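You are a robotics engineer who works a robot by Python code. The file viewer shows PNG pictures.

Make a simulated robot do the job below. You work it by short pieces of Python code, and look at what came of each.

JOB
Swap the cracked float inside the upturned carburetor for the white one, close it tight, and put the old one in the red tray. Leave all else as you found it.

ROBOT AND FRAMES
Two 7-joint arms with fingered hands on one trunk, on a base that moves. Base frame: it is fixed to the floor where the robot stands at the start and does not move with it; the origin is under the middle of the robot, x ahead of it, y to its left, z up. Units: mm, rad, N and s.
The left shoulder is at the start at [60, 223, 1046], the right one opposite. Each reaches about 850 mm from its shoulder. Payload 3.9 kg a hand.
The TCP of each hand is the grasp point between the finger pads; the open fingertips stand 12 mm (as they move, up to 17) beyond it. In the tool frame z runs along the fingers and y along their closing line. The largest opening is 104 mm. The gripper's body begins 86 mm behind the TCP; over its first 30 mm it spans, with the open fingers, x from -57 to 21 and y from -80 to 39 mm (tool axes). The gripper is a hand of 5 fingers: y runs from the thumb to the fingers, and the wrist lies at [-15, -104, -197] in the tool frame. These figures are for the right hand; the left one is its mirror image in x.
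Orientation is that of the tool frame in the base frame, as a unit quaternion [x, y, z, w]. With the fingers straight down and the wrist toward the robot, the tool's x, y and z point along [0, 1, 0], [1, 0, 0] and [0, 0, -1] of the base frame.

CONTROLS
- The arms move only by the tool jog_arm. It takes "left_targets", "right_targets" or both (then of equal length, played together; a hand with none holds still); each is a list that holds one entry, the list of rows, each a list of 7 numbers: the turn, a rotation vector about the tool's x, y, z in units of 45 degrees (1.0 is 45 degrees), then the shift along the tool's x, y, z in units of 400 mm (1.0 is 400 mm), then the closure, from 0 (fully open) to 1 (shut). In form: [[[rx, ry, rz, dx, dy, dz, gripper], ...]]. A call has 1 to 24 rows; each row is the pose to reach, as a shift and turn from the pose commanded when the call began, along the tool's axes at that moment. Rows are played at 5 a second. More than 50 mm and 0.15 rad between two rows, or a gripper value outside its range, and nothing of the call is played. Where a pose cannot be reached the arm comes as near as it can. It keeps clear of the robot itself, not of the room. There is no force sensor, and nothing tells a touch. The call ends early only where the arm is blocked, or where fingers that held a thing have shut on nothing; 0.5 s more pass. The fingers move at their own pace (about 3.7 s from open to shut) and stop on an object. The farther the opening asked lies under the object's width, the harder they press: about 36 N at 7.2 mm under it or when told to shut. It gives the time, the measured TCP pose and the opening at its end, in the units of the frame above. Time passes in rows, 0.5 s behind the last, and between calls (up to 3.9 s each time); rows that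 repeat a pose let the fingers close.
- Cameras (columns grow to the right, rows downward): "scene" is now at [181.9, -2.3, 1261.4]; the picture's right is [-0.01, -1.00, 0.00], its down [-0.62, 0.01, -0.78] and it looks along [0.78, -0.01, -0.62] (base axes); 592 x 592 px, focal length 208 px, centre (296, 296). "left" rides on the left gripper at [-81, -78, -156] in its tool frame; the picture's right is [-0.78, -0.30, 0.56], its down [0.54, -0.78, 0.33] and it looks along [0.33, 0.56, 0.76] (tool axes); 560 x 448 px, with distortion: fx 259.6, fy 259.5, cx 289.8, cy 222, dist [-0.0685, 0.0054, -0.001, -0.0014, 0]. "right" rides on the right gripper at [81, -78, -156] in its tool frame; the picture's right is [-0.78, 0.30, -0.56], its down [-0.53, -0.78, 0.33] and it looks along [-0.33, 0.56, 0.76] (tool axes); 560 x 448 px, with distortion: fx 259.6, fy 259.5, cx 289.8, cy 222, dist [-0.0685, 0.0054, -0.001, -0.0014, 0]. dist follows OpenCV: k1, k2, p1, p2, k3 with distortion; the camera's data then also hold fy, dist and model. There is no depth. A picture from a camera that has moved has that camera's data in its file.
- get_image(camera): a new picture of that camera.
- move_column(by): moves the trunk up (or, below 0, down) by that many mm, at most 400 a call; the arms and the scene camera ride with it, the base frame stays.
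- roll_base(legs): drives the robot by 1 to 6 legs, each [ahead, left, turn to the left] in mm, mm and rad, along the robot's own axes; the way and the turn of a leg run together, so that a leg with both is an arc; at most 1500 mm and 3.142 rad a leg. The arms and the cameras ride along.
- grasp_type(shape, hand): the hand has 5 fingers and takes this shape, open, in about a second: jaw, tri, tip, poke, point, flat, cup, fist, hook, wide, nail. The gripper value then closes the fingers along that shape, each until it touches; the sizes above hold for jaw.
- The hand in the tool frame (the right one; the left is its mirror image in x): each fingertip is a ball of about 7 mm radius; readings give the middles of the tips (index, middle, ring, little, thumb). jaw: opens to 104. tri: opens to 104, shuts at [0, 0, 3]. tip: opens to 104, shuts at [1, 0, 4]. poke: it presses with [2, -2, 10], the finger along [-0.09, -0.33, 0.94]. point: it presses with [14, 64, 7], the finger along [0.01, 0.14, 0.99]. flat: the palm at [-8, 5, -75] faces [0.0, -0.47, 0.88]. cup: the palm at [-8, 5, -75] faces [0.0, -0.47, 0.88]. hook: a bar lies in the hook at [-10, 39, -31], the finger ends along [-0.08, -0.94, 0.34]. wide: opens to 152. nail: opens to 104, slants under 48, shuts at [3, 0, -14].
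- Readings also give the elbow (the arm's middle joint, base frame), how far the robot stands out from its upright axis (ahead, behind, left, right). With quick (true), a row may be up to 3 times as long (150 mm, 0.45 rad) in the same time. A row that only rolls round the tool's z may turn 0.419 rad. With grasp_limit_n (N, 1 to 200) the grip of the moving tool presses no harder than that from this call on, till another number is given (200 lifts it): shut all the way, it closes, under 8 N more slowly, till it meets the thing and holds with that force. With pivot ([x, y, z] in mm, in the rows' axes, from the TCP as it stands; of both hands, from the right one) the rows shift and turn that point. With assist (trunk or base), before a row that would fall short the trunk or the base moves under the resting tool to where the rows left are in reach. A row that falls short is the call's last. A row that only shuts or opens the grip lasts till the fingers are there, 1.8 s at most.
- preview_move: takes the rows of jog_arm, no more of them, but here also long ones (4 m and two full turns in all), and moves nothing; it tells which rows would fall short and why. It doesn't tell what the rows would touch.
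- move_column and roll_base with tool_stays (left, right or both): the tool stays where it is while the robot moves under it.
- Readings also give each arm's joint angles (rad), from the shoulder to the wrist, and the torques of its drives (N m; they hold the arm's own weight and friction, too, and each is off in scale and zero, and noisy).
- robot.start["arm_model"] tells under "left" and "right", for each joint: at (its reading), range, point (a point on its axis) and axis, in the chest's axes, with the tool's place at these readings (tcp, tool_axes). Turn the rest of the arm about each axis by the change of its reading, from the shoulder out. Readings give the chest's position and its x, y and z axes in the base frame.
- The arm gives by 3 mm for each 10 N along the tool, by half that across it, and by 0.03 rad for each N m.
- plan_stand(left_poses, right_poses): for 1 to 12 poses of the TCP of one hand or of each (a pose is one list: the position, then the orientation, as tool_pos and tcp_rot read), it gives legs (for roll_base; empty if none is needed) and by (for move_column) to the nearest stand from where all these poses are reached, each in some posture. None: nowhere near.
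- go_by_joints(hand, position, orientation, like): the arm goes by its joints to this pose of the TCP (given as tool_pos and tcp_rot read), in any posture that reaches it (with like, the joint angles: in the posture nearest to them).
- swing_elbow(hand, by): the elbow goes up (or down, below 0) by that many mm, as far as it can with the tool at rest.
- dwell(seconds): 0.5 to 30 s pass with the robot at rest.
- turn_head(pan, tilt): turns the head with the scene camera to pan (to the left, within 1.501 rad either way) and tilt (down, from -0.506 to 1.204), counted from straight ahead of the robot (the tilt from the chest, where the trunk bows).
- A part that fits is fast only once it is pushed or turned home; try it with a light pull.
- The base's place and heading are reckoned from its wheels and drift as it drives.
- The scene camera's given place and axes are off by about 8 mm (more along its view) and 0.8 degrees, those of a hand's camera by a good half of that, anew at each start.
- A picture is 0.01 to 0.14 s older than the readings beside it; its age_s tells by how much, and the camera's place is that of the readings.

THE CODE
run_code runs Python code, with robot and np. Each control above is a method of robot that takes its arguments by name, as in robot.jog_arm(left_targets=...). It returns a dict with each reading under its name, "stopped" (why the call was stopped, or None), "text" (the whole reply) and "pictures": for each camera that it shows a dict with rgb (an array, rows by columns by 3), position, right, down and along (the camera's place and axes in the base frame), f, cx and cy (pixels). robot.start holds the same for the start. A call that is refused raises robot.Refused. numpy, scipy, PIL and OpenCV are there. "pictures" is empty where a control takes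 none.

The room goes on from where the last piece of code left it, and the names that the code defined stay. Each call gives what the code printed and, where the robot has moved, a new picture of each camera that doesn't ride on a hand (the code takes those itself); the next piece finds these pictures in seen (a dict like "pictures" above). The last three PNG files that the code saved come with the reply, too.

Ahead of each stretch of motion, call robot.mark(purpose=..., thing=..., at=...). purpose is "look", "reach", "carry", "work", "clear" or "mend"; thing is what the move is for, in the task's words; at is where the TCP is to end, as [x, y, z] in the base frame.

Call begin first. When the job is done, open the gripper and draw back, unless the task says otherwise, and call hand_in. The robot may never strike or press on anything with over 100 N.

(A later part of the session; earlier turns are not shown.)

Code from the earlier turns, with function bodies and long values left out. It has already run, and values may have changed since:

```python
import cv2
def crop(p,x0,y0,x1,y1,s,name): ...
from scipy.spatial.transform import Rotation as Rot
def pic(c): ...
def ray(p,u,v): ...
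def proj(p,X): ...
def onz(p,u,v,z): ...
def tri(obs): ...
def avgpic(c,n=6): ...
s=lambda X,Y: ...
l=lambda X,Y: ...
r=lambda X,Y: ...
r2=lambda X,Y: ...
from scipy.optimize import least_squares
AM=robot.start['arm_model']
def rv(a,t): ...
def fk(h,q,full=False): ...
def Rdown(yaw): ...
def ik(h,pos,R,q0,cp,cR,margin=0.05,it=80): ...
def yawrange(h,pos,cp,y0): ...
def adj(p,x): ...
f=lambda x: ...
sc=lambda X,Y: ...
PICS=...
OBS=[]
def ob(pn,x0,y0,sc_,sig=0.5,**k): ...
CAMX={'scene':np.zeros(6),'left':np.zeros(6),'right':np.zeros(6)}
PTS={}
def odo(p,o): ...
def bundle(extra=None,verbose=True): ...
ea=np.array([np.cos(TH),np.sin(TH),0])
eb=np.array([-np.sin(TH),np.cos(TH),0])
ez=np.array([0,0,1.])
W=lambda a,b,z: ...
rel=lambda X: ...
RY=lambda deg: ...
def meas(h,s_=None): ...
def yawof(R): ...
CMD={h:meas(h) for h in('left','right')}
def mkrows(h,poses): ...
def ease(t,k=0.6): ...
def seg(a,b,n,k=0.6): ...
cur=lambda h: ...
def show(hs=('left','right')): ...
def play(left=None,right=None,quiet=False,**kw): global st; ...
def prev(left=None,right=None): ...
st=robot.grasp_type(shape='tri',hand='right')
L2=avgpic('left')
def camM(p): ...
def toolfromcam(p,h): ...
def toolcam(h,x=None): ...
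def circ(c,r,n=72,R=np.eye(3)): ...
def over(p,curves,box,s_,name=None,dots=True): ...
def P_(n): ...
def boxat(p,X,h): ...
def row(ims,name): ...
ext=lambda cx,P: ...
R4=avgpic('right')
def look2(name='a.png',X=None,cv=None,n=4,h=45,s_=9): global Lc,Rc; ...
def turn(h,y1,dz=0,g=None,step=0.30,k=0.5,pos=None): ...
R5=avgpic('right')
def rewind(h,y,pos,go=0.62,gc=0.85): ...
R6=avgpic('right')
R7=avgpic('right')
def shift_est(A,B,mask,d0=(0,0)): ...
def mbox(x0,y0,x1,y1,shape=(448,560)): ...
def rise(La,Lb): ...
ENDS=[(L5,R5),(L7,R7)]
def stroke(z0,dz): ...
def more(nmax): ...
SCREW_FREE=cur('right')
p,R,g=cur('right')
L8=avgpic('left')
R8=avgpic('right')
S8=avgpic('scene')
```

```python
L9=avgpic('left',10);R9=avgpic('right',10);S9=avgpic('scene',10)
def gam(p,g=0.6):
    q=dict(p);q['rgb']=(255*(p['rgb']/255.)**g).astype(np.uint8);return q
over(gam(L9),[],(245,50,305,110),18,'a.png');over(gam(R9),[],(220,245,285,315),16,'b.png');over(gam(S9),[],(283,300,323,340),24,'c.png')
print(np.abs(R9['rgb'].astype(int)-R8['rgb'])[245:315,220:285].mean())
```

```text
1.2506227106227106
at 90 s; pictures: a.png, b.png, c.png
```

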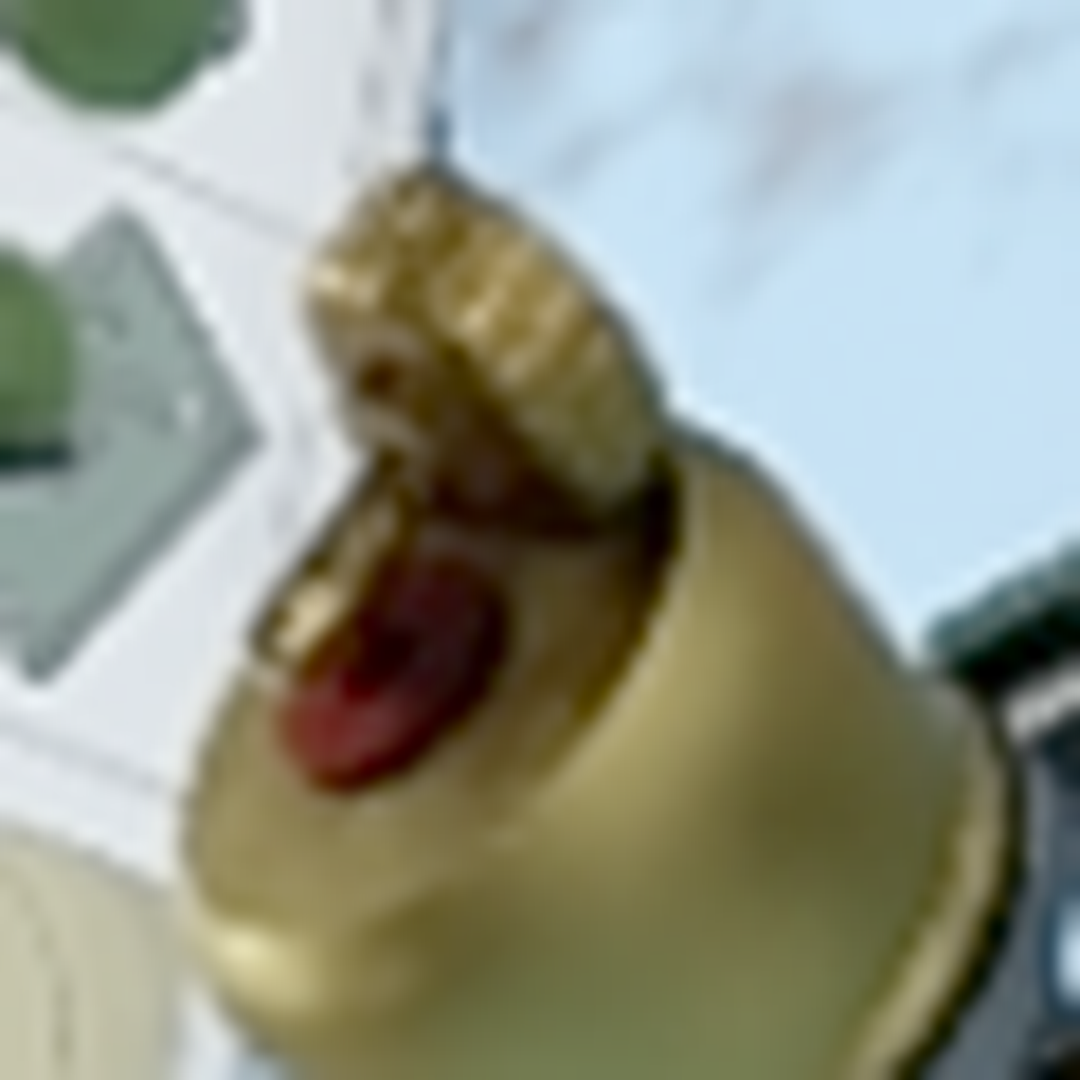

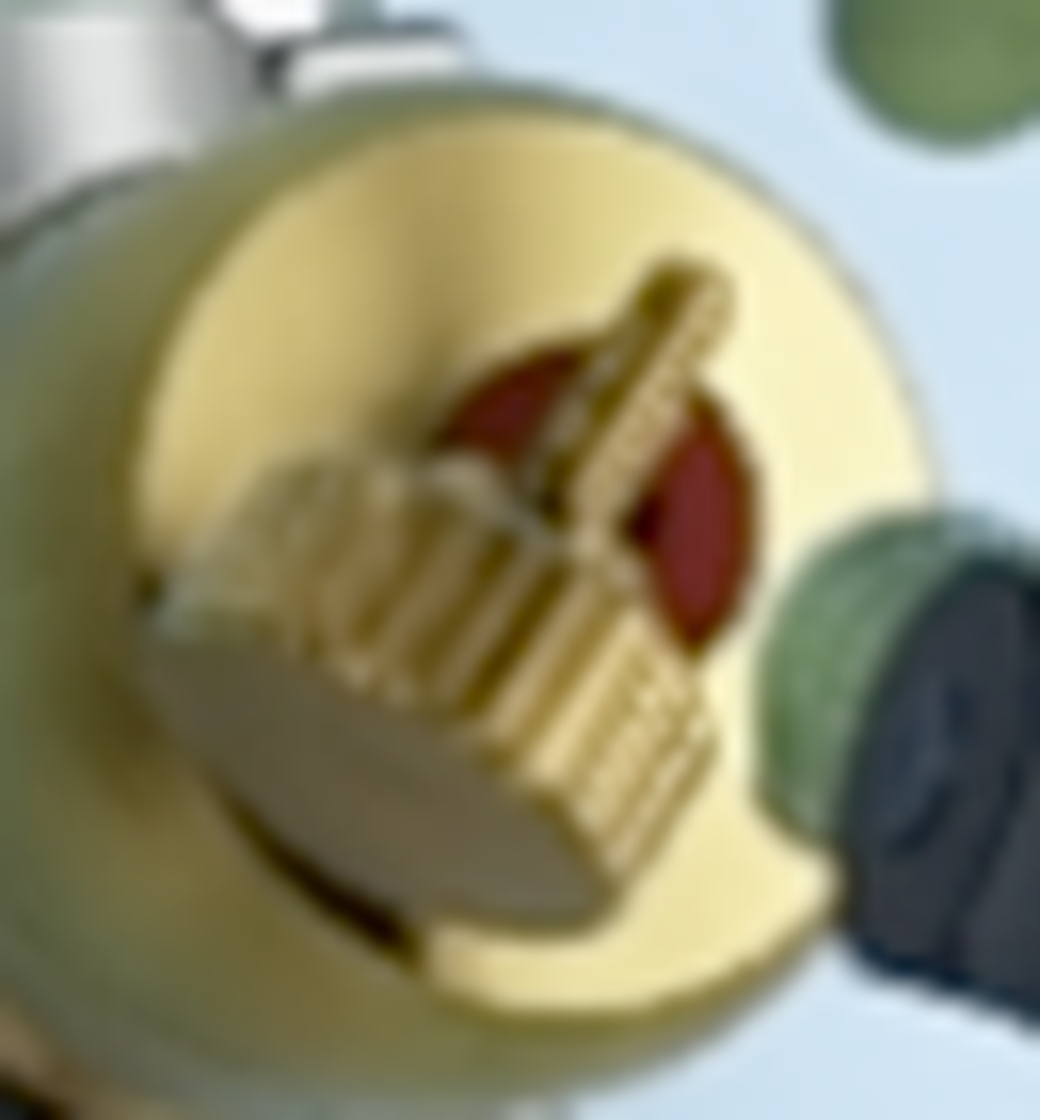

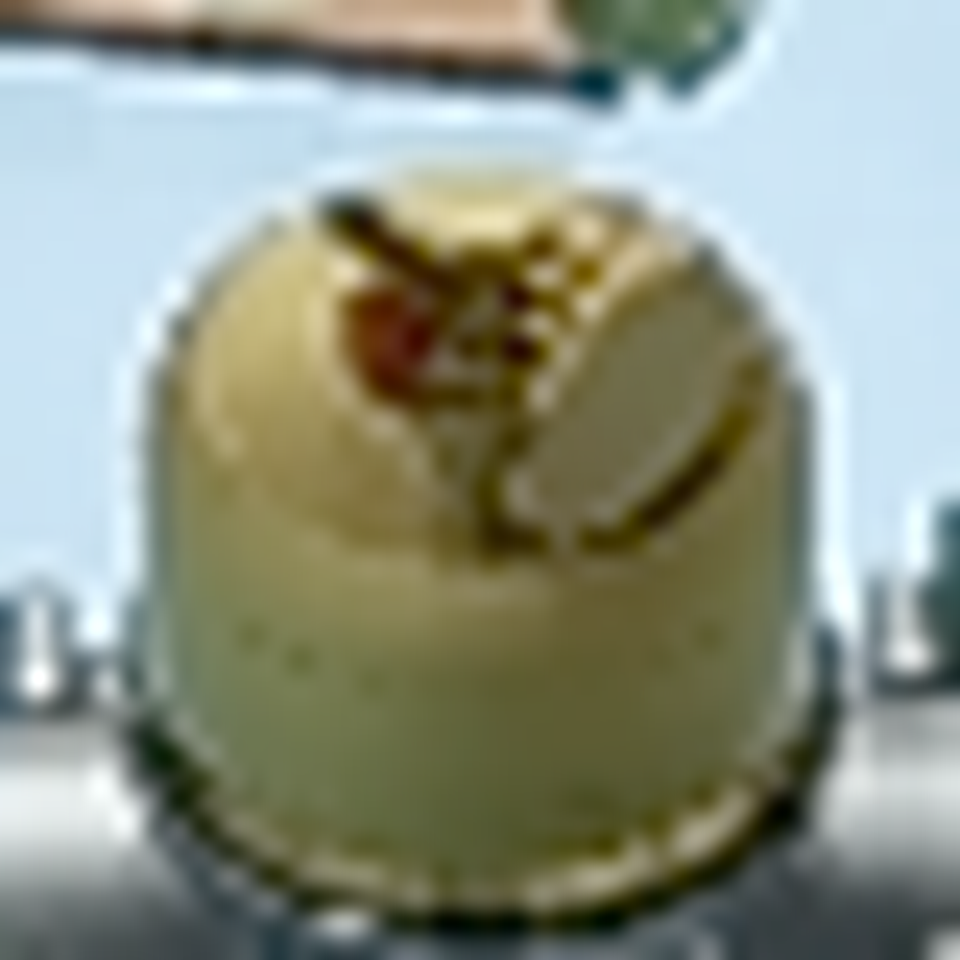

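```python
def bolt_uv(p,X,rad=4.6):
    # centroid of the bright bolt head near its predicted place
    c=proj(p,X)[0];g=p['rgb'].astype(float)[...,[0,2]].mean(2)
    ring=proj(p,circ(X,rad*1.45,24))-c
    if c.min()<10 or c[0]>g.shape[1]-10 or c[1]>g.shape[0]-10:return None
    for it in range(4):
        m=np.zeros(g.shape,np.uint8);cv2.fillPoly(m,[np.round((ring+c-0.5)*16).astype(np.int32)],1,shift=4)
        yy,xx=np.nonzero(m);v=g[yy,xx];lo,hi=np.percentile(v,[25,85]);w=np.clip((v-lo-0.3*(hi-lo))/(0.4*(hi-lo)+1e-6),0,1)
        c=np.array([(w*xx).sum(),(w*yy).sum()])/w.sum()+0.5
    return c
def regist(p,cam,names=('bFL','bBL','bFR','bBR'),extra=(),sig=0.3,verbose=True):
    q=adj(p,CAMX[cam]);o=[(PTS[n],bolt_uv(q,PTS[n])) for n in names];o=[a for a in o if a[1] is not None]+[(PTS[n],np.array(uv)) for n,uv in extra]
    X=np.array([a[0] for a in o]);U=np.array([a[1] for a in o])
    f=lambda x:np.r_[((proj(adj(q,x),X)-U)/sig).ravel(),x[:3]/0.003,x[3:]/0.9]
    sol=least_squares(f,np.zeros(6),loss='soft_l1',x_scale=[.003]*3+[1]*3)
    if verbose:print(cam,'before',(proj(q,X)-U).round(1).tolist(),'after',(sol.fun[:2*len(o)]*sig).round(1),sol.x[:3].round(4),sol.x[3:].round(1))
    return adj(q,sol.x)
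L9r=regist(L9,'left',('bFL','bBL','bFR'));R9r=regist(R9,'right')
over(R9r,[circ(PTS[n],4.6,12) for n in('bFL','bBL','bFR','bBR')],(140,210,320,390),6,'b.png')
def screwmodel(T,d,th=10,L=32):
    d=np.array(d)/np.linalg.norm(d);u=np.cross(d,[0.3,0.2,0.9]);u/=np.linalg.norm(u);M=np.stack([u,np.cross(d,u),d],1)
    return [circ(T,13,48,M),circ(T+d*th,13,48,M),circ(T+d*L,3,16,M),np.array([T+d*t for t in np.arange(0,L,2)])]
tip,e1=tri([(L9r,245+282/18,50+660/18),(R9r,220+690/16,245+285/16)])
top=onz(R9r,220+385/16,245+790/16,tip[2]);print(rel(tip),e1,rel(top),np.linalg.norm(tip-top))
d=(tip-top)/np.linalg.norm(tip-top);print(np.degrees(np.arctan2(d@eb,d@ea)))
cv=screwmodel(top,d,10,np.linalg.norm(tip-top))+[circ(W(0,0,976),23.5),circ(W(0,0,979),9,36)]
row([over(gam(L9r),cv,(245,50,305,110),13),over(gam(R9r),cv,(220,245,285,315),12)],'a.png')
```

```text
left before [[-1.8, -1.1], [-1.3, -0.8], [2.2, 3.2]] after [-0.5 -0.4 -0.1 -0.1  3.3  3.8] [ 0.001  -0.0031  0.0018] [-0.8 -0.8  0.3]
right before [[0.2, 0.0], [-0.0, -0.2], [0.2, -0.6], [0.4, -0.6]] after [ 0.   0.2 -0.1  0.1 -0.2 -0.1  0.2 -0.2] [ 0.0008  0.0002 -0.001 ] [-0.1 -0.1  0.6]
[  1.8  11.1 991.1] [0.9, 0.9] [-19.1 -11.1 991.1] 30.474719718190258
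46.79029353878241
at 90 s; pictures: b.png, a.png
```

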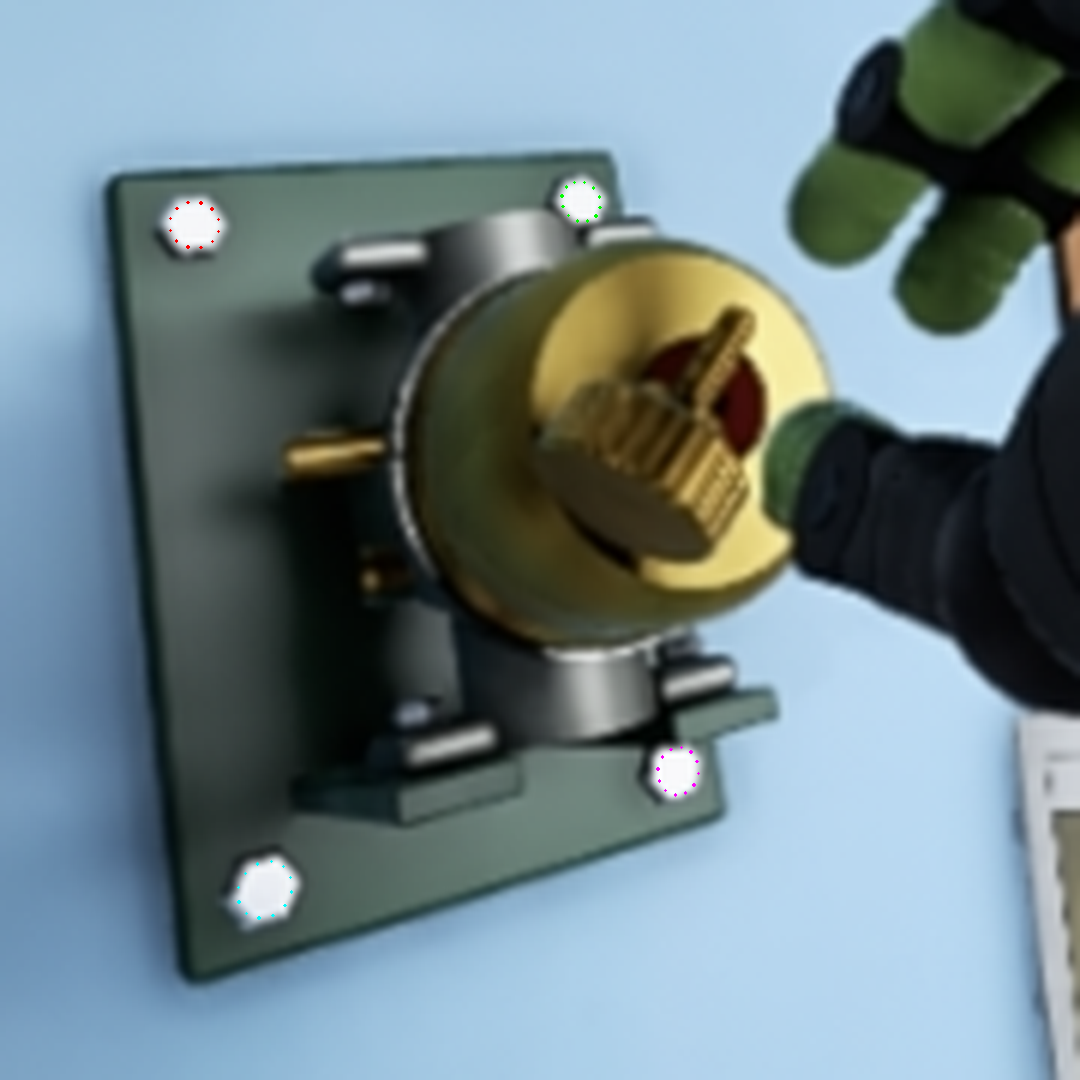

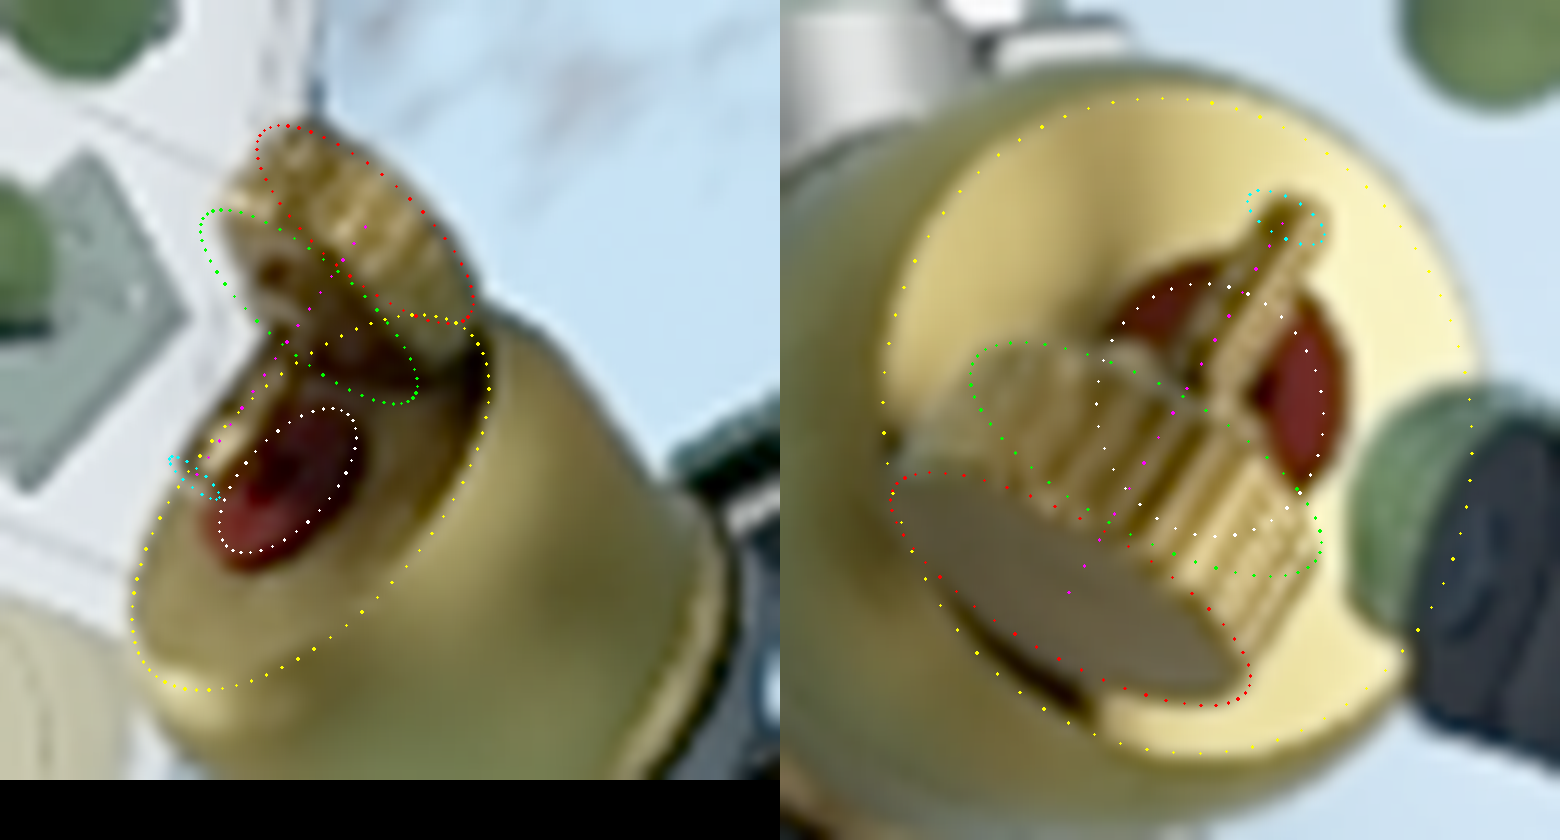

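```python
def red_uv(p,X,r=12):
    c=proj(p,X)[0];im=p['rgb'].astype(float);rp=r*1.5*p['f']/((X-p['position'])@p['along'])
    yy,xx=np.mgrid[:im.shape[0],:im.shape[1]]
    m=(xx+.5-c[0])**2+(yy+.5-c[1])**2<rp**2
    w=np.clip(((im[...,0]-im[...,1])/(im[...,0]+im[...,1]+20)-0.15)/0.2,0,1)*m
    return np.array([(w*xx).sum(),(w*yy).sum()])/w.sum()+0.5
def addpic(n,p,cam,bolts,reds=()):
    PICS[n]=(p,cam,1);q=adj(p,CAMX[cam])
    for b in bolts:OBS.append((n,b,*bolt_uv(q,PTS[b]),0.3))
    for b in reds:OBS.append((n,b,*red_uv(q,PTS[b]),0.4))
addpic('R5',R5,'right',('bFL','bFR','bBR'),('w1',));addpic('R9',R9,'right',('bFL','bFR','bBR','bBL'),('w1',));addpic('R4',R4,'right',('bBL','bBR'),('w1','w2'));addpic('R6',R6,'right',('bBL','bBR'),('w1','w2'))
addpic('R7',R7,'right',('bFL','bFR','bBR'),('w1',));addpic('L9',L9,'left',('bFL',),('w1','w2'))
s0=shift_est(L2['rgb'],L9['rgb'],mbox(280,125,350,190));print(s0)
OBS[:]=[o for o in OBS if o[:2]!=('L9','bFL')]+[('L9',o[1],o[2]+s0[0],o[3]+s0[1],0.4) for o in OBS if o[0]=='L2' and o[1] in('bFL','bBL','bFR','knob','dFR')]
import inspect
px=bundle(ext);K=PTS['knob'];print(rel(K))
L9r=P_('L9');R9r=P_('R9')
tip,e1=tri([(L9r,245+282/18,50+660/18),(R9r,220+690/16,245+285/16)])
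top=onz(R9r,220+385/16,245+790/16,tip[2]);print(rel(tip),e1,rel(top),np.linalg.norm(tip-top))
d=(tip-top)/np.linalg.norm(tip-top);print(np.degrees(np.arctan2(d@eb,d@ea)))
cv=screwmodel(top,d,10,np.linalg.norm(tip-top))+[circ(np.r_[K[:2],976],23.5),circ(np.r_[K[:2],979],10,36)]
row([over(gam(L9r),cv,(245,50,305,110),13),over(gam(R9r),cv,(220,245,285,315),12)],'a.png')
```

```text
[0.35504424 0.03732173]
scene [-0.0019 -0.0185  0.013 ] [ 0.7 -7.3  8.5] sd [0.0036 0.0037 0.0032] [2.  2.3 2. ]
left [ 0.001  0.005 -0.004] [-0.3 -0.8  4.4] sd [0.0023 0.0022 0.0021] [0.7 0.7 1.2]
right [-0.0023  0.0068  0.0048] [0.8 1.7 3.6] sd [0.002 0.002 0.002] [0.6 0.5 0.8]
odo [4.622 0.491 0.   ] rms 0.58 max 3.5
bBL [851.2  -3.2 867. ] [0.4 0.4 0.9]
bBR [ 893.3 -117.6  867. ] [0.4 0.4 0.9]
bFL [774.3 -31.2 866.9] [0.4 0.4 0.9]
bFR [ 816.1 -145.6  866.9] [0.4 0.4 0.9]
cTR [1224.9 -472.3 1115.6] [3.9 3.1 1.8]
dBL [1061.9  176.2  857.4] [1.4 1.3 1.2]
dBR [1095.4  -20.1  857.5] [1.3 0.9 1.2]
dFL [974.2 159.1 857.5] [1.5 1.2 1.2]
dFR [1007.8  -35.5  857.5] [0.8 0.7 1.2]
knob [833.7 -74.2 994.2] [0.3 0.4 0.8]
n5 [1052.5  -99.7  964.7] [0.9 0.7 1.2]
sock [1.0467e+03 1.0000e+00 8.7920e+02] [1.  0.8 1.4]
w1 [1037.3 -145.6  923.3] [0.7 0.6 1. ]
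w2 [1068.2 -174.7  964.8] [0.8 0.7 1. ]
[-1.000e-01 -2.000e-01  9.942e+02]
[  1.9  11.  991. ] [0.5, 0.5] [-19.4 -11.3 991. ] 30.859343347260523
46.39763628562192
at 90 s; pictures: a.png
```

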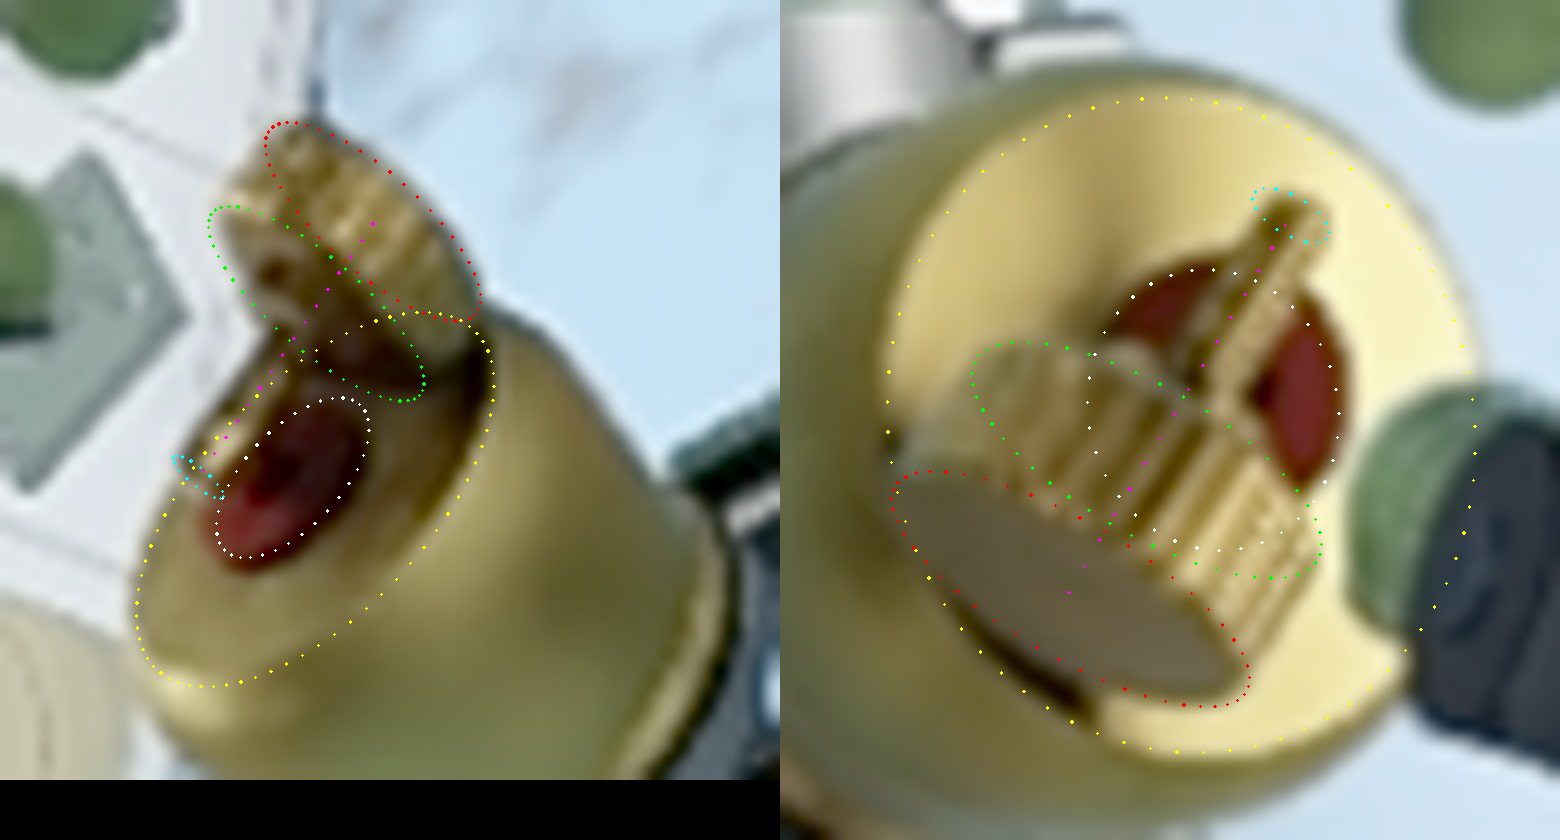

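```python
SD=d.copy();ST=top.copy();KC=top+5*d
CMD['right']=((meas('right')[0]+toolfromcam(R9,'right')[0]+W(0,0,1026.9))/3,CMD['right'][1]);print(rel(CMD['right'][0]))
def chest():return np.array(st['chest position']),np.array(st['chest axes']).T
def RA(pitch=0,roll=0,hd=46.4):
    R=RY(hd-90)@rv([0,1,0],np.radians(90-pitch))
    return rv(np.cos(np.radians(hd))*ea+np.sin(np.radians(hd))*eb,np.radians(roll))@R
print(RA().round(2),SD.round(2),RA(0,-12).round(2))
def ikpath(h,poses,q0=None,n=8,pr=True):
    q=np.array(st[h+'_joint angles']) if q0 is None else q0;a=cur(h)
    for b in poses:
        for p,R,g in seg(a,b,n,0):q,e,el=ik(h,p,R,q,*chest(),margin=0.02)
        if pr:print(q.round(2),round(e,3),'elbow',rel(el),'wrist',rel(b[0]+b[1]@[-15 if h=='right' else 15,-104,-197]))
        a=b
    return q,e
for roll in(0,-12,-30):
    R=RA(0,roll);ps=[(W(-20,-40,1060),RY(-20),0.5),(KC-45*SD+10*ez,R,0.5),(KC-3.3*SD,R,0.5)]
    ikpath('right',ps);prev(right=ps)
```

```text
[-5.0000e-01 -0.0000e+00  1.0267e+03]
[[ 0.    0.92  0.39]
 [ 0.   -0.39  0.92]
 [ 1.    0.   -0.  ]] [0.39 0.92 0.  ] [[-0.19  0.9   0.39]
 [ 0.08 -0.39  0.92]
 [ 0.98  0.21 -0.  ]]
[ 2.54  0.36 -1.8   1.81 -1.48  1.57 -1.43] 0.0 elbow [-208.4 -309.  1268.8] wrist [-122.9  -18.5 1257. ]
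[ 2.48 -0.04 -2.55  2.49 -2.84  1.82  1.22] 0.097 elbow [-177.4 -187.  1254.1] wrist [-258.1 -111.2  986. ]
[ 2.49 -0.06 -2.55  2.45 -2.84  1.74  1.22] 0.009 elbow [-182.  -179.6 1258.6] wrist [-229.4  -81.   976. ]
right hand would fall short: row 2, 3 (row 2: joint 4 at its end (1 is at the shoulder); short by 26.0 mm and 0.681 rad; another posture of the arm reaches the last pose; with assist the robot looks for a place from which the rows are in reach)
right fingertips at the last pose, as now bent (base frame): [[835.0, -92.0, 1000.0], [835.0, -92.0, 982.0], [791.0, -137.0, 966.0], [788.0, -143.0, 955.0], [807.0, -81.0, 991.0]]
[ 2.54  0.36 -1.8   1.81 -1.48  1.57 -1.43] 0.0 elbow [-208.4 -309.  1268.8] wrist [-122.9  -18.5 1257. ]
[ 2.43 -0.09 -2.55  2.49 -2.84  1.99  1.08] 0.096 elbow [-169.7 -169.7 1241.2] wrist [-254.2 -114.9  964.7]
[ 2.44 -0.12 -2.55  2.43 -2.84  1.89  1.08] 0.052 elbow [-173.4 -161.8 1244.2] wrist [-225.5  -84.7  954.7]
right hand would fall short: row 2, 3 (row 2: joint 4 at its end (1 is at the shoulder); short by 29.0 mm and 0.716 rad; another posture of the arm reaches the last pose; with assist the robot looks for a place from which the rows are in reach)
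right fingertips at the last pose, as now bent (base frame): [[833.0, -91.0, 1003.0], [837.0, -92.0, 985.0], [796.0, -139.0, 965.0], [795.0, -146.0, 954.0], [808.0, -81.0, 988.0]]
[ 2.54  0.36 -1.8   1.81 -1.48  1.57 -1.43] 0.0 elbow [-208.4 -309.  1268.8] wrist [-122.9  -18.5 1257. ]
[ 2.52 -0.13 -2.55  2.49 -2.84  1.99  0.86] 0.178 elbow [-189.6 -156.8 1262.7] wrist [-242.6 -126.   936. ]
[ 2.45 -0.18 -2.55  2.39 -2.84  1.99  0.85] 0.143 elbow [-178.4 -140.8 1244.2] wrist [-213.9  -95.8  926. ]
right hand would fall short: row 2, 3 (row 2: joint 4 at its end (1 is at the shoulder); short by 31.0 mm and 0.768 rad; another posture of the arm reaches the last pose; with assist the robot looks for a place from which the rows are in reach)
right fingertips at the last pose, as now bent (base frame): [[829.0, -89.0, 1006.0], [837.0, -93.0, 991.0], [804.0, -142.0, 966.0], [805.0, -151.0, 956.0], [809.0, -81.0, 984.0]]
at 90 s; pictures: scene
```

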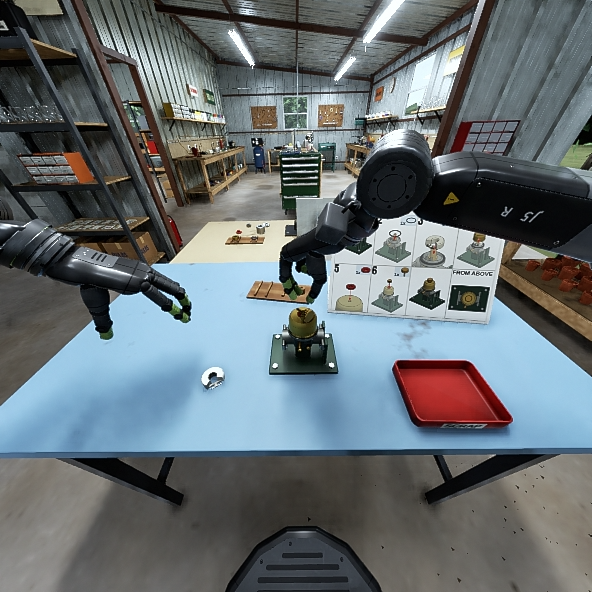

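```python
for roll in(180,192):
  for pitch in (0,12):
    R=RA(-pitch,0);R=rv(SD,np.radians(roll))@R
    print(roll,pitch,'y',R[:,1].round(2),'z',R[:,2].round(2))
    ps=[(KC-45*SD+10*ez,R,0.5),(KC-3.3*SD,R,0.5)]
    ikpath('right',ps,n=15);prev(right=ps)
rng=np.random.default_rng(0)
def allsol(h,p,R,N=150,dc=np.zeros(3)):
    rg=np.array(AM[h]['range']);o=[];cp,cR=chest()
    for i in range(N):
        q,e,el=ik(h,p,R,rng.uniform(rg[:,0],rg[:,1]),cp+dc,cR,margin=0.03,it=100)
        if e<2e-3 and all(np.abs(q-a[0]).max()>0.5 for a in o):o.append((q,el))
    return o
for roll in(-12,192):
    print(roll)
    for q,el in allsol('right',KC-3.3*SD,RA(0,roll)):print(q.round(2),rel(el))
```

```text
180 0 y [-0.92  0.39 -0.  ] z [0.39 0.92 0.  ]
[ 2.44  1.04 -2.15  2.19 -2.84 -0.38 -2.98] 0.335 elbow [-285.3 -486.5 1155.4] wrist [-107.5 -254.7 1016. ]
[ 2.31  0.91 -2.06  2.08 -2.84 -0.36 -2.98] 0.349 elbow [-244.1 -460.  1155.5] wrist [ -78.8 -224.5 1006. ]
right hand would fall short: row 1, 2 (row 1: joint 5, 7 at its end (1 is at the shoulder); short by 14.0 mm and 0.401 rad; another posture of the arm reaches the last pose; with assist the robot looks for a place from which the rows are in reach)
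right fingertips at the last pose, as now bent (base frame): [[808.0, -80.0, 982.0], [808.0, -80.0, 1000.0], [805.0, -143.0, 1016.0], [803.0, -150.0, 1027.0], [835.0, -93.0, 991.0]]
180 12 y [-0.92  0.39 -0.  ] z [ 0.39  0.9  -0.21]
[ 2.51  0.96 -2.29  2.16 -2.84 -0.44 -2.98] 0.179 elbow [-278.6 -473.  1177.3] wrist [-102.4 -249.3 1056.6]
[ 2.37  0.85 -2.17  2.05 -2.84 -0.41 -2.98] 0.186 elbow [-239.  -447.7 1172.7] wrist [ -73.6 -219.1 1046.6]
right hand would fall short: row 1, 2 (row 1: joint 7 at its end (1 is at the shoulder); short by 54.0 mm and 1.518 rad; another posture of the arm reaches the last pose; with assist the robot looks for a place from which the rows are in reach)
right fingertips at the last pose, as now bent (base frame): [[807.0, -82.0, 981.0], [808.0, -78.0, 999.0], [807.0, -137.0, 1027.0], [806.0, -142.0, 1039.0], [835.0, -93.0, 990.0]]
192 0 y [-0.9   0.39  0.21] z [ 0.39  0.92 -0.  ]
[ 2.07  1.13 -1.86  2.16 -2.84 -0.43 -2.98] 0.272 elbow [-280.6 -500.9 1092.9] wrist [-106.9 -255.2  994.1]
[ 1.99  0.99 -1.81  2.05 -2.84 -0.41 -2.98] 0.29 elbow [-240.  -475.8 1092.2] wrist [ -78.2 -225.   984.1]
right hand would fall short: row 1, 2 (row 1: joint 5, 7 at its end (1 is at the shoulder); short by 12.0 mm and 0.349 rad; another posture of the arm reaches the last pose; with assist the robot looks for a place from which the rows are in reach)
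right fingertips at the last pose, as now bent (base frame): [[806.0, -79.0, 985.0], [810.0, -81.0, 1003.0], [809.0, -145.0, 1014.0], [809.0, -153.0, 1024.0], [834.0, -92.0, 988.0]]
192 12 y [-0.9   0.39  0.21] z [ 0.35  0.92 -0.2 ]
[ 2.21  1.07 -2.06  2.12 -2.84 -0.5  -2.98] 0.118 elbow [-272.  -491.3 1117.5] wrist [ -95.7 -255.7 1033.8]
[ 2.09  0.94 -1.96  2.02 -2.84 -0.47 -2.98] 0.128 elbow [-233.2 -466.5 1112.1] wrist [ -66.9 -225.5 1023.8]
right hand would fall short: row 1, 2 (row 1: joint 7 at its end (1 is at the shoulder); short by 51.0 mm and 1.361 rad; another posture of the arm reaches the last pose; with assist the robot looks for a place from which the rows are in reach)
right fingertips at the last pose, as now bent (base frame): [[805.0, -81.0, 985.0], [810.0, -79.0, 1002.0], [814.0, -140.0, 1024.0], [815.0, -145.0, 1036.0], [834.0, -92.0, 987.0]]
-12
code5:31: RuntimeWarning: divide by zero encountered in scalar divide
  dq*=min(1,0.3/np.abs(dq).max());q=np.clip(q+dq,lo,hi)
[ 0.62  0.38 -0.9   2.42 -0.65 -1.21  2.29] [-285.2 -321.4  775.1]
[ 1.88  0.47 -2.11  2.42 -0.32 -1.84 -2.93] [-132.8 -345.5 1077.9]
[ 0.23 -0.06 -0.55  2.42  2.64  0.86 -1.47] [-394.9 -183.5  723.2]
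[ 1.3   0.61 -1.56  2.42 -0.55 -1.6   2.86] [-177.1 -382.5  928.9]
[ 0.07 -0.37 -0.41  2.42 -0.25 -0.72  1.18] [-445.   -87.2  745.2]
[ 0.75  0.46 -1.02  2.42  2.5   1.3  -0.73] [-259.5 -343.8  801.1]
[ 1.25  0.6  -1.5   2.42  2.58  1.58 -0.33] [-183.3 -382.1  915.9]
[ 1.87  0.47 -2.1   2.42  2.82  1.84  0.21] [-132.9 -346.  1077.2]
[ 2.25  0.16 -2.46  2.42 -0.01 -1.92 -2.4 ] [-139.6 -250.3 1193.2]
192
[ 1.45  1.   -1.43  2.06  0.17  0.42 -0.17] [-245.5 -477.9  994.5]
[ 1.96  0.95 -2.06  2.06  0.85  0.58 -0.75] [-228.9 -468.6 1084. ]
[-1.12  2.21  1.01  2.06  0.91  0.61 -0.8 ] [-226.7 -465.  1095.2]
[-0.73  2.54  0.43  2.06  1.34  1.03 -1.07] [-204.5 -391.7 1203.6]
[ 0.67 -0.37  0.32  2.06 -1.79  1.84  1.03] [-269.9 -100.   785.7]
[ 2.3   0.75 -2.52  2.06 -1.93 -0.86  2.14] [-212.6 -427.3 1165.7]
[ 1.06  0.91 -0.94  2.06 -0.51  0.47  0.42] [-258.  -461.5  922.3]
[ 1.08  0.92 -0.97  2.06  2.67 -0.46 -2.75] [-257.2 -463.1  926.7]
[ 0.59  0.11 -0.03  2.06 -1.51  1.32  1.07] [-280.  -247.9  759.1]
[-0.78  2.45  0.53  2.06 -1.87 -0.93  2.11] [-208.8 -412.3 1183.7]
[ 1.53  1.01 -1.54  2.06 -2.83 -0.43  2.85] [-242.8 -478.6 1009.4]
[ 0.77  0.69 -0.53  2.06 -1.03  0.69  0.85] [-270.6 -413.2  843.9]
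[ 0.61  0.31 -0.17  2.06  1.75 -1.1  -2.1 ] [-279.7 -308.9  773.4]
[ 0.66 -0.37  0.32  2.06  1.35 -1.83 -2.11] [-269.9 -100.6  785.5]
at 90 s; pictures: scene
```

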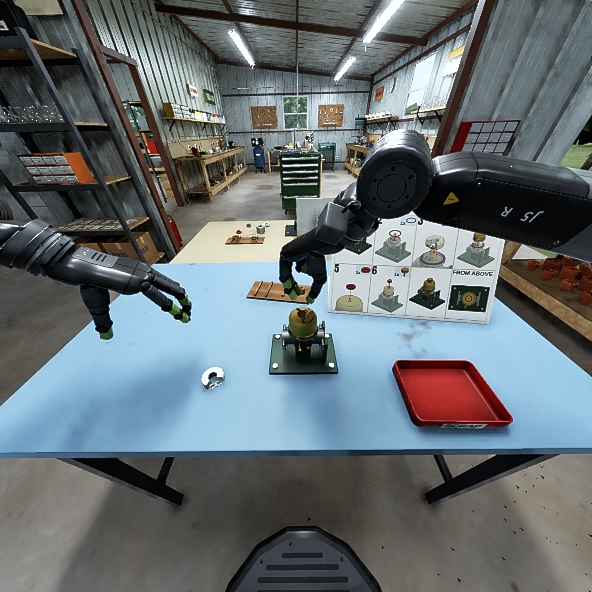

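```python
import warnings;warnings.filterwarnings('ignore')
rgR=np.array(AM['right']['range'])
def test(da,db,dz,R):
    cp,cR=chest();dc=da*ea+db*eb+dz*ez;q=np.array(st['right_joint angles']);a=(CMD['right'][0]+dc,CMD['right'][1],0);out=[];em=0
    for b in [(KC-50*SD+15*ez,R,0.5),(KC-3.3*SD,R,0.5),(W(-60,-60,1060),RY(0),0.5)]:
        for p,Rr,g in seg(a,b,14,0):
            q,e,el=ik('right',p,Rr,q,cp+dc,cR,margin=0.02);em=max(em,e)
        out.append((q,el));a=b
    print(da,db,dz,round(em,3),out[0][0].round(2),out[1][0].round(2),rel(out[1][1]),out[2][0].round(2))
for dz in (0,120):
  for da in(0,-80,-140,-200):
    for db in(0,-80,80):test(da,db,dz,RA(0,-12))
print(robot.plan_stand(right_poses=[[*map(float,p),*map(float,Rot.from_matrix(RA(0,-12)).as_quat())] for p in (KC-50*SD,KC)])['text'])
```

```text
0 0 0 0.249 [-0.01 -0.38 -0.18  2.49 -2.84  0.67 -2.36] [ 0.02 -0.38 -0.21  2.4  -2.84  0.62 -2.37] [-458.7  -87.7  745.9] [ 1.97  0.48 -1.07  2.03 -1.79  1.99 -1.72]
0 -80 0 0.385 [-0.13 -0.38 -0.37  2.41 -2.84  0.47 -2.46] [-0.02 -0.38 -0.37  2.23 -2.84  0.38 -2.45] [-471.7 -164.9  748.6] [ 2.01  0.24 -1.14  1.88 -1.84  1.99 -1.63]
0 80 0 0.147 [ 0.12 -0.08 -0.02  2.49 -2.84  0.71 -2.  ] [ 0.11 -0.38 -0.03  2.49 -2.84  0.83 -2.31] [-429.8  -11.   743.4] [ 1.9   0.71 -0.96  2.12 -1.76  1.99 -1.89]
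-80 0 0 0.286 [ 0.26 -0.38 -0.06  2.32 -2.84  0.77 -2.31] [ 0.3  -0.38 -0.1   2.15 -2.84  0.63 -2.33] [-454.9  -89.6  749.3] [ 1.83  0.39 -0.97  1.78 -2.05  1.99 -2.01]
-80 -80 0 0.398 [ 0.21 -0.38 -0.21  2.19 -2.84  0.56 -2.35] [ 0.29 -0.38 -0.24  2.   -2.84  0.44 -2.35] [-457.6 -167.   749.8] [ 1.86  0.17 -1.03  1.64 -2.11  1.99 -1.93]
-80 80 0 0.056 [ 0.34 -0.29  0.09  2.4  -2.84  0.94 -2.2 ] [ 0.35 -0.38  0.06  2.26 -2.84  0.82 -2.31] [-439.   -12.4  751.6] [ 1.76  0.58 -0.87  1.86 -2.02  1.99 -2.15]
-140 0 0 0.344 [ 0.43 -0.38  0.01  2.12 -2.84  0.73 -2.32] [ 0.47 -0.38 -0.03  1.94 -2.84  0.59 -2.33] [-463.1  -90.6  763.5] [ 1.72  0.26 -0.83  1.55 -2.29  1.99 -2.26]
-140 -80 0 0.435 [ 0.41 -0.38 -0.14  1.99 -2.84  0.55 -2.32] [ 0.48 -0.38 -0.16  1.79 -2.84  0.41 -2.32] [-461.  -168.2  765.3] [ 1.75  0.05 -0.85  1.41 -2.4   1.99 -2.22]
-140 80 0 0.035 [ 0.48 -0.26  0.11  2.2  -2.84  0.87 -2.2 ] [ 0.51 -0.38  0.12  2.05 -2.84  0.76 -2.34] [-452.5  -13.3  766.6] [ 1.67  0.44 -0.74  1.63 -2.25  1.99 -2.37]
-200 0 0 0.359 [ 0.59 -0.38  0.07  1.9  -2.84  0.67 -2.34] [ 0.64 -0.38  0.03  1.71 -2.84  0.52 -2.34] [-476.4  -91.6  785.5] [ 1.62  0.03 -0.51  1.28 -2.73  1.97 -2.62]
-200 -80 0 0.394 [ 0.58 -0.38 -0.07  1.77 -2.84  0.5  -2.32] [ 0.67 -0.38 -0.09  1.55 -2.84  0.35 -2.31] [-470.8 -169.3  790. ] [ 1.72 -0.09 -0.66  1.11 -2.67  1.89 -2.47]
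-200 80 0 0.027 [ 0.61 -0.2   0.11  1.97 -2.84  0.77 -2.16] [ 0.66 -0.36  0.16  1.82 -2.84  0.67 -2.35] [-469.4  -21.7  785.3] [ 1.69  0.34 -0.71  1.36 -2.38  1.88 -2.55]
0 0 120 0.339 [-0.26 -0.28 -0.25  2.35 -2.84  0.32 -2.37] [-0.18 -0.37 -0.27  2.2  -2.84  0.26 -2.45] [-518.6  -91.6  875.8] [ 1.61  0.49 -1.09  2.23 -2.11  1.99 -1.69]
0 -80 120 0.449 [-0.29 -0.38 -0.41  2.21 -2.84  0.16 -2.54] [-0.17 -0.38 -0.4   2.03 -2.84  0.08 -2.51] [-515.  -164.5  877.8] [ 1.69  0.25 -1.21  2.07 -2.14  1.99 -1.57]
0 80 120 0.059 [-0.22  0.02 -0.07  2.41 -2.84  0.33 -2.02] [-0.13 -0.1  -0.13  2.28 -2.84  0.32 -2.14] [-510.6  -99.   851.3] [ 1.46  0.73 -0.89  2.33 -2.09  1.96 -1.88]
-80 0 120 0.37 [ 0.02 -0.32 -0.14  2.15 -2.83  0.39 -2.35] [ 0.1  -0.38 -0.15  1.98 -2.84  0.3  -2.41] [-515.3  -88.7  864.3] [ 1.43  0.38 -0.9   1.96 -2.37  1.98 -2.05]
-80 -80 120 0.495 [ 0.01 -0.38 -0.27  2.01 -2.84  0.23 -2.44] [ 0.12 -0.38 -0.28  1.82 -2.84  0.12 -2.42] [-508.3 -166.5  865.2] [ 1.5   0.18 -1.01  1.82 -2.42  1.99 -1.95]
-80 80 120 0.001 [ 0.05  0.01 -0.06  2.2  -2.84  0.4  -2.  ] [ 0.13 -0.11 -0.09  2.06 -2.84  0.35 -2.12] [-507.1  -96.5  841.9] [ 1.31  0.54 -0.7   2.05 -2.35  1.98 -2.22]
-140 0 120 0.324 [ 0.21 -0.32 -0.08  1.97 -2.83  0.38 -2.33] [ 0.29 -0.38 -0.08  1.79 -2.84  0.28 -2.38] [-516.6  -90.6  868.5] [ 1.3   0.19 -0.65  1.73 -2.67  1.99 -2.39]
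-140 -80 120 0.56 [ 0.21 -0.38 -0.19  1.83 -2.84  0.23 -2.39] [ 0.32 -0.38 -0.2   1.62 -2.84  0.12 -2.38] [-507.2 -167.7  871.6] [ 1.34 -0.01 -0.73  1.59 -2.78  1.98 -2.33]
-140 80 120 0.001 [ 0.23  0.02 -0.06  2.01 -2.84  0.39 -1.98] [ 0.31 -0.09 -0.08  1.86 -2.84  0.32 -2.09] [-509.  -101.5  847.4] [ 1.23  0.33 -0.51  1.81 -2.62  1.99 -2.53]
-200 0 120 0.352 [ 0.4  -0.28 -0.04  1.76 -2.84  0.34 -2.28] [ 0.48 -0.34 -0.04  1.56 -2.84  0.23 -2.34] [-519.2 -103.1  879.9] [ 1.36  0.13 -0.62  1.47 -2.73  1.84 -2.52]
-200 -80 120 0.514 [ 0.41 -0.38 -0.11  1.62 -2.84  0.21 -2.37] [ 0.52 -0.38 -0.13  1.39 -2.84  0.07 -2.35] [-509.2 -168.8  890. ] [ 1.43 -0.03 -0.73  1.32 -2.76  1.8  -2.41]
-200 80 120 0.001 [ 0.4   0.04 -0.08  1.8  -2.84  0.34 -1.95] [ 0.48 -0.06 -0.08  1.63 -2.84  0.26 -2.05] [-513.6 -110.9  862.6] [ 1.32  0.31 -0.57  1.55 -2.62  1.82 -2.59]
legs: [[-75.0, 0.0, 0.0]]
by: 0.0
at 90 s; pictures: scene
```

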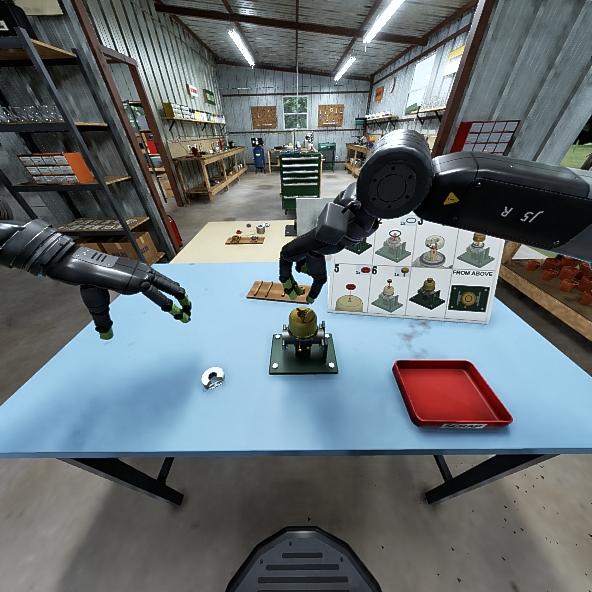

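```python
def pv(h,ps):
    t=robot.preview_move(**{h+'_targets':mkrows(h,ps)})['text'];return t.split('\n')[0][:150]
def RI(yaw,pitch):  # tool pose that stands the screw upright when it was taken at this pitch
    return RY(yaw)@rv([0,1,0],np.radians(-pitch))
print(RI(0,40)@(RA(40).T@SD))
for pitch in(20,30,40,50):
    R=RA(pitch,-5);ps=[(W(-20,-20,1050),RY(-20),0.5),(KC-40*R[:,2],R,0.5),(KC-3.3*R[:,2],R,0.5)]
    print('pitch',pitch);q,e=ikpath('right',ps,pr=False);print(q.round(2),round(e,3),pv('right',ps))
    for yaw in(-40,0,30,60):
        p2=ps+[(KC+30*ez,R,0.5),(W(0,0,1025),RI(yaw,pitch),0.5),(W(0,0,995),RI(yaw,pitch),0.5)]
        q,e=ikpath('right',p2,pr=False);print('   ',yaw,q.round(2),round(e,3),pv('right',p2))
```

```text
[ 3.86822294e-05  1.43397009e-05 -9.99999999e-01]
pitch 20
[ 2.66  0.08 -2.42  2.47 -2.62  1.41  0.78] 0.0 right hand would fall short: row 2 (row 2: joint 4 at its end (1 is at the shoulder); short by 12.0 mm and 0.262 rad; another posture of the arm reach
    -40 [ 2.61 -0.23 -2.3   1.33 -1.02  1.59 -1.49] 0.0 right hand would fall short: row 2 (row 2: joint 4 at its end (1 is at the shoulder); short by 12.0 mm and 0.262 rad; another posture of the arm reach
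    0 [ 2.78 -0.07 -2.29  1.71 -1.23  1.11 -1.83] 0.0 right hand would fall short: row 2 (row 2: joint 4 at its end (1 is at the shoulder); short by 12.0 mm and 0.262 rad; another posture of the arm reach
    30 [ 2.84  0.07 -2.34  1.9  -1.36  0.72 -2.18] 0.0 right hand would fall short: row 2 (row 2: joint 4 at its end (1 is at the shoulder); short by 12.0 mm and 0.262 rad; another posture of the arm reach
    60 [ 2.75  0.3  -2.31  1.94 -1.28  0.5  -2.83] 0.0 right hand would fall short: row 2 (row 2: joint 4 at its end (1 is at the shoulder); short by 12.0 mm and 0.262 rad; another posture of the arm reach
pitch 30
[ 2.39  0.38 -2.06  2.42 -2.47  1.52  0.19] 0.0 every row is in reach
    -40 [ 2.38 -0.21 -2.08  1.17 -1.27  1.93 -1.56] 0.0 every row is in reach
    0 [ 2.57 -0.04 -2.07  1.64 -1.46  1.47 -1.85] 0.0 every row is in reach
    30 [ 2.71  0.1  -2.16  1.9  -1.59  1.03 -2.1 ] 0.0 every row is in reach
    60 [ 2.91  0.13 -2.44  2.02 -1.55  0.36 -2.51] 0.001 every row is in reach
pitch 40
[ 2.39  0.39 -1.95  2.35 -2.25  1.51 -0.03] 0.0 every row is in reach
    -40 [ 2.41 -0.37 -2.31  0.99 -1.12  1.94 -1.78] 0.0 right hand would fall short: row 5, 6 (row 5: the arm would meet the robot's body; short by 1.0 mm and 0.07 rad; the last pose is in reach with the tr
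    0 [ 2.49 -0.11 -2.03  1.56 -1.54  1.65 -1.93] 0.0 every row is in reach
    30 [ 2.6   0.07 -2.05  1.9  -1.74  1.27 -2.1 ] 0.0 every row is in reach
    60 [ 2.75  0.24 -2.23  2.1  -1.94  0.72 -2.32] 0.0 every row is in reach
pitch 50
[ 2.45  0.35 -1.93  2.25 -2.02  1.47 -0.22] 0.0 every row is in reach
    -40 [ 2.38 -0.38 -2.34  1.01 -1.14  1.99 -1.87] 0.08 right hand would fall short: row 5, 6 (row 5: the arm would meet the robot's body; short by 2.0 mm and 0.244 rad; no clear posture reaches the last po
    0 [ 2.46 -0.21 -2.06  1.49 -1.57  1.75 -2.01] 0.0 every row is in reach
    30 [ 2.59 -0.02 -2.05  1.9  -1.81  1.4  -2.1 ] 0.0 every row is in reach
    60 [ 2.69  0.21 -2.17  2.16 -2.13  0.93 -2.23] 0.0 every row is in reach
at 90 s; pictures: scene
```

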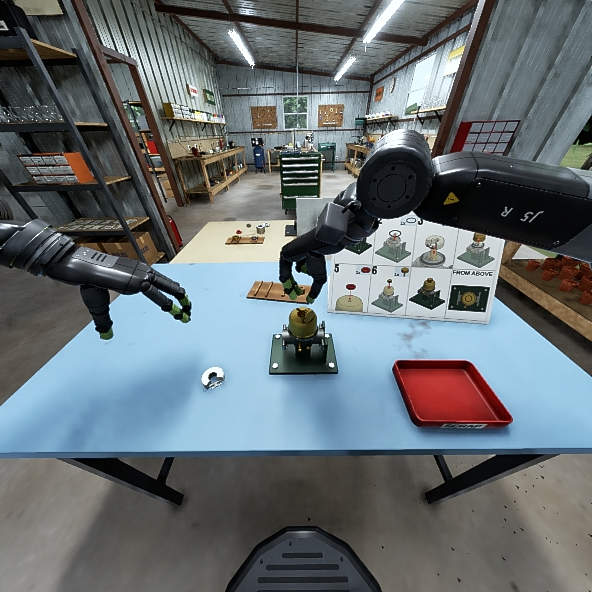

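```python
for pitch in(20,25,30):
  for roll in(-12,-16):
    R=RA(pitch,roll);G=KC-3.3*R[:,2];ps=[(G+30*ez,R,0.55),(G,R,0.55)]
    q,e=ikpath('right',ps,pr=False,n=16)
    T=np.array([[8.5,18.3,3.5],[-9,18.3,3.5],[0,-20,2.7]])@R.T+G
    print(pitch,roll,q.round(2),round(e,3),pv('right',seg(cur('right'),ps[0],20)+ps[1:]),[(round(np.hypot(*rel(t)[:2]),1),round(t[2]-978,1)) for t in T])
```

```text
20 -12 [ 2.19  0.38 -2.08  2.47 -2.84  1.76  0.19] 0.0 every row is in reach [(np.float64(16.8), np.float64(24.6)), (np.float64(23.7), np.float64(8.5)), (np.float64(31.0), np.float64(9.0))]
20 -16 [ 2.27  0.31 -2.18  2.46 -2.84  1.77  0.26] 0.0 every row is in reach [(np.float64(16.3), np.float64(25.7)), (np.float64(23.8), np.float64(9.8)), (np.float64(30.7), np.float64(7.7))]
25 -12 [ 1.95  0.47 -1.79  2.45 -2.84  1.83 -0.15] 0.0 every row is in reach [(np.float64(16.3), np.float64(24.3)), (np.float64(24.2), np.float64(8.7)), (np.float64(31.0), np.float64(9.1))]
25 -16 [ 2.06  0.42 -1.92  2.45 -2.84  1.84 -0.07] 0.0 every row is in reach [(np.float64(15.7), np.float64(25.4)), (np.float64(24.3), np.float64(10.1)), (np.float64(30.7), np.float64(7.7))]
30 -12 [ 1.88  0.47 -1.66  2.43 -2.76  1.88 -0.29] 0.0 every row is in reach [(np.float64(15.8), np.float64(23.9)), (np.float64(24.8), np.float64(9.1)), (np.float64(31.0), np.float64(9.1))]
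30 -16 [ 1.85  0.45 -1.67  2.43 -2.84  1.92 -0.35] 0.001 every row is in reach [(np.float64(15.3), np.float64(25.0)), (np.float64(24.9), np.float64(10.5)), (np.float64(30.7), np.float64(7.8))]
at 90 s; pictures: scene
```

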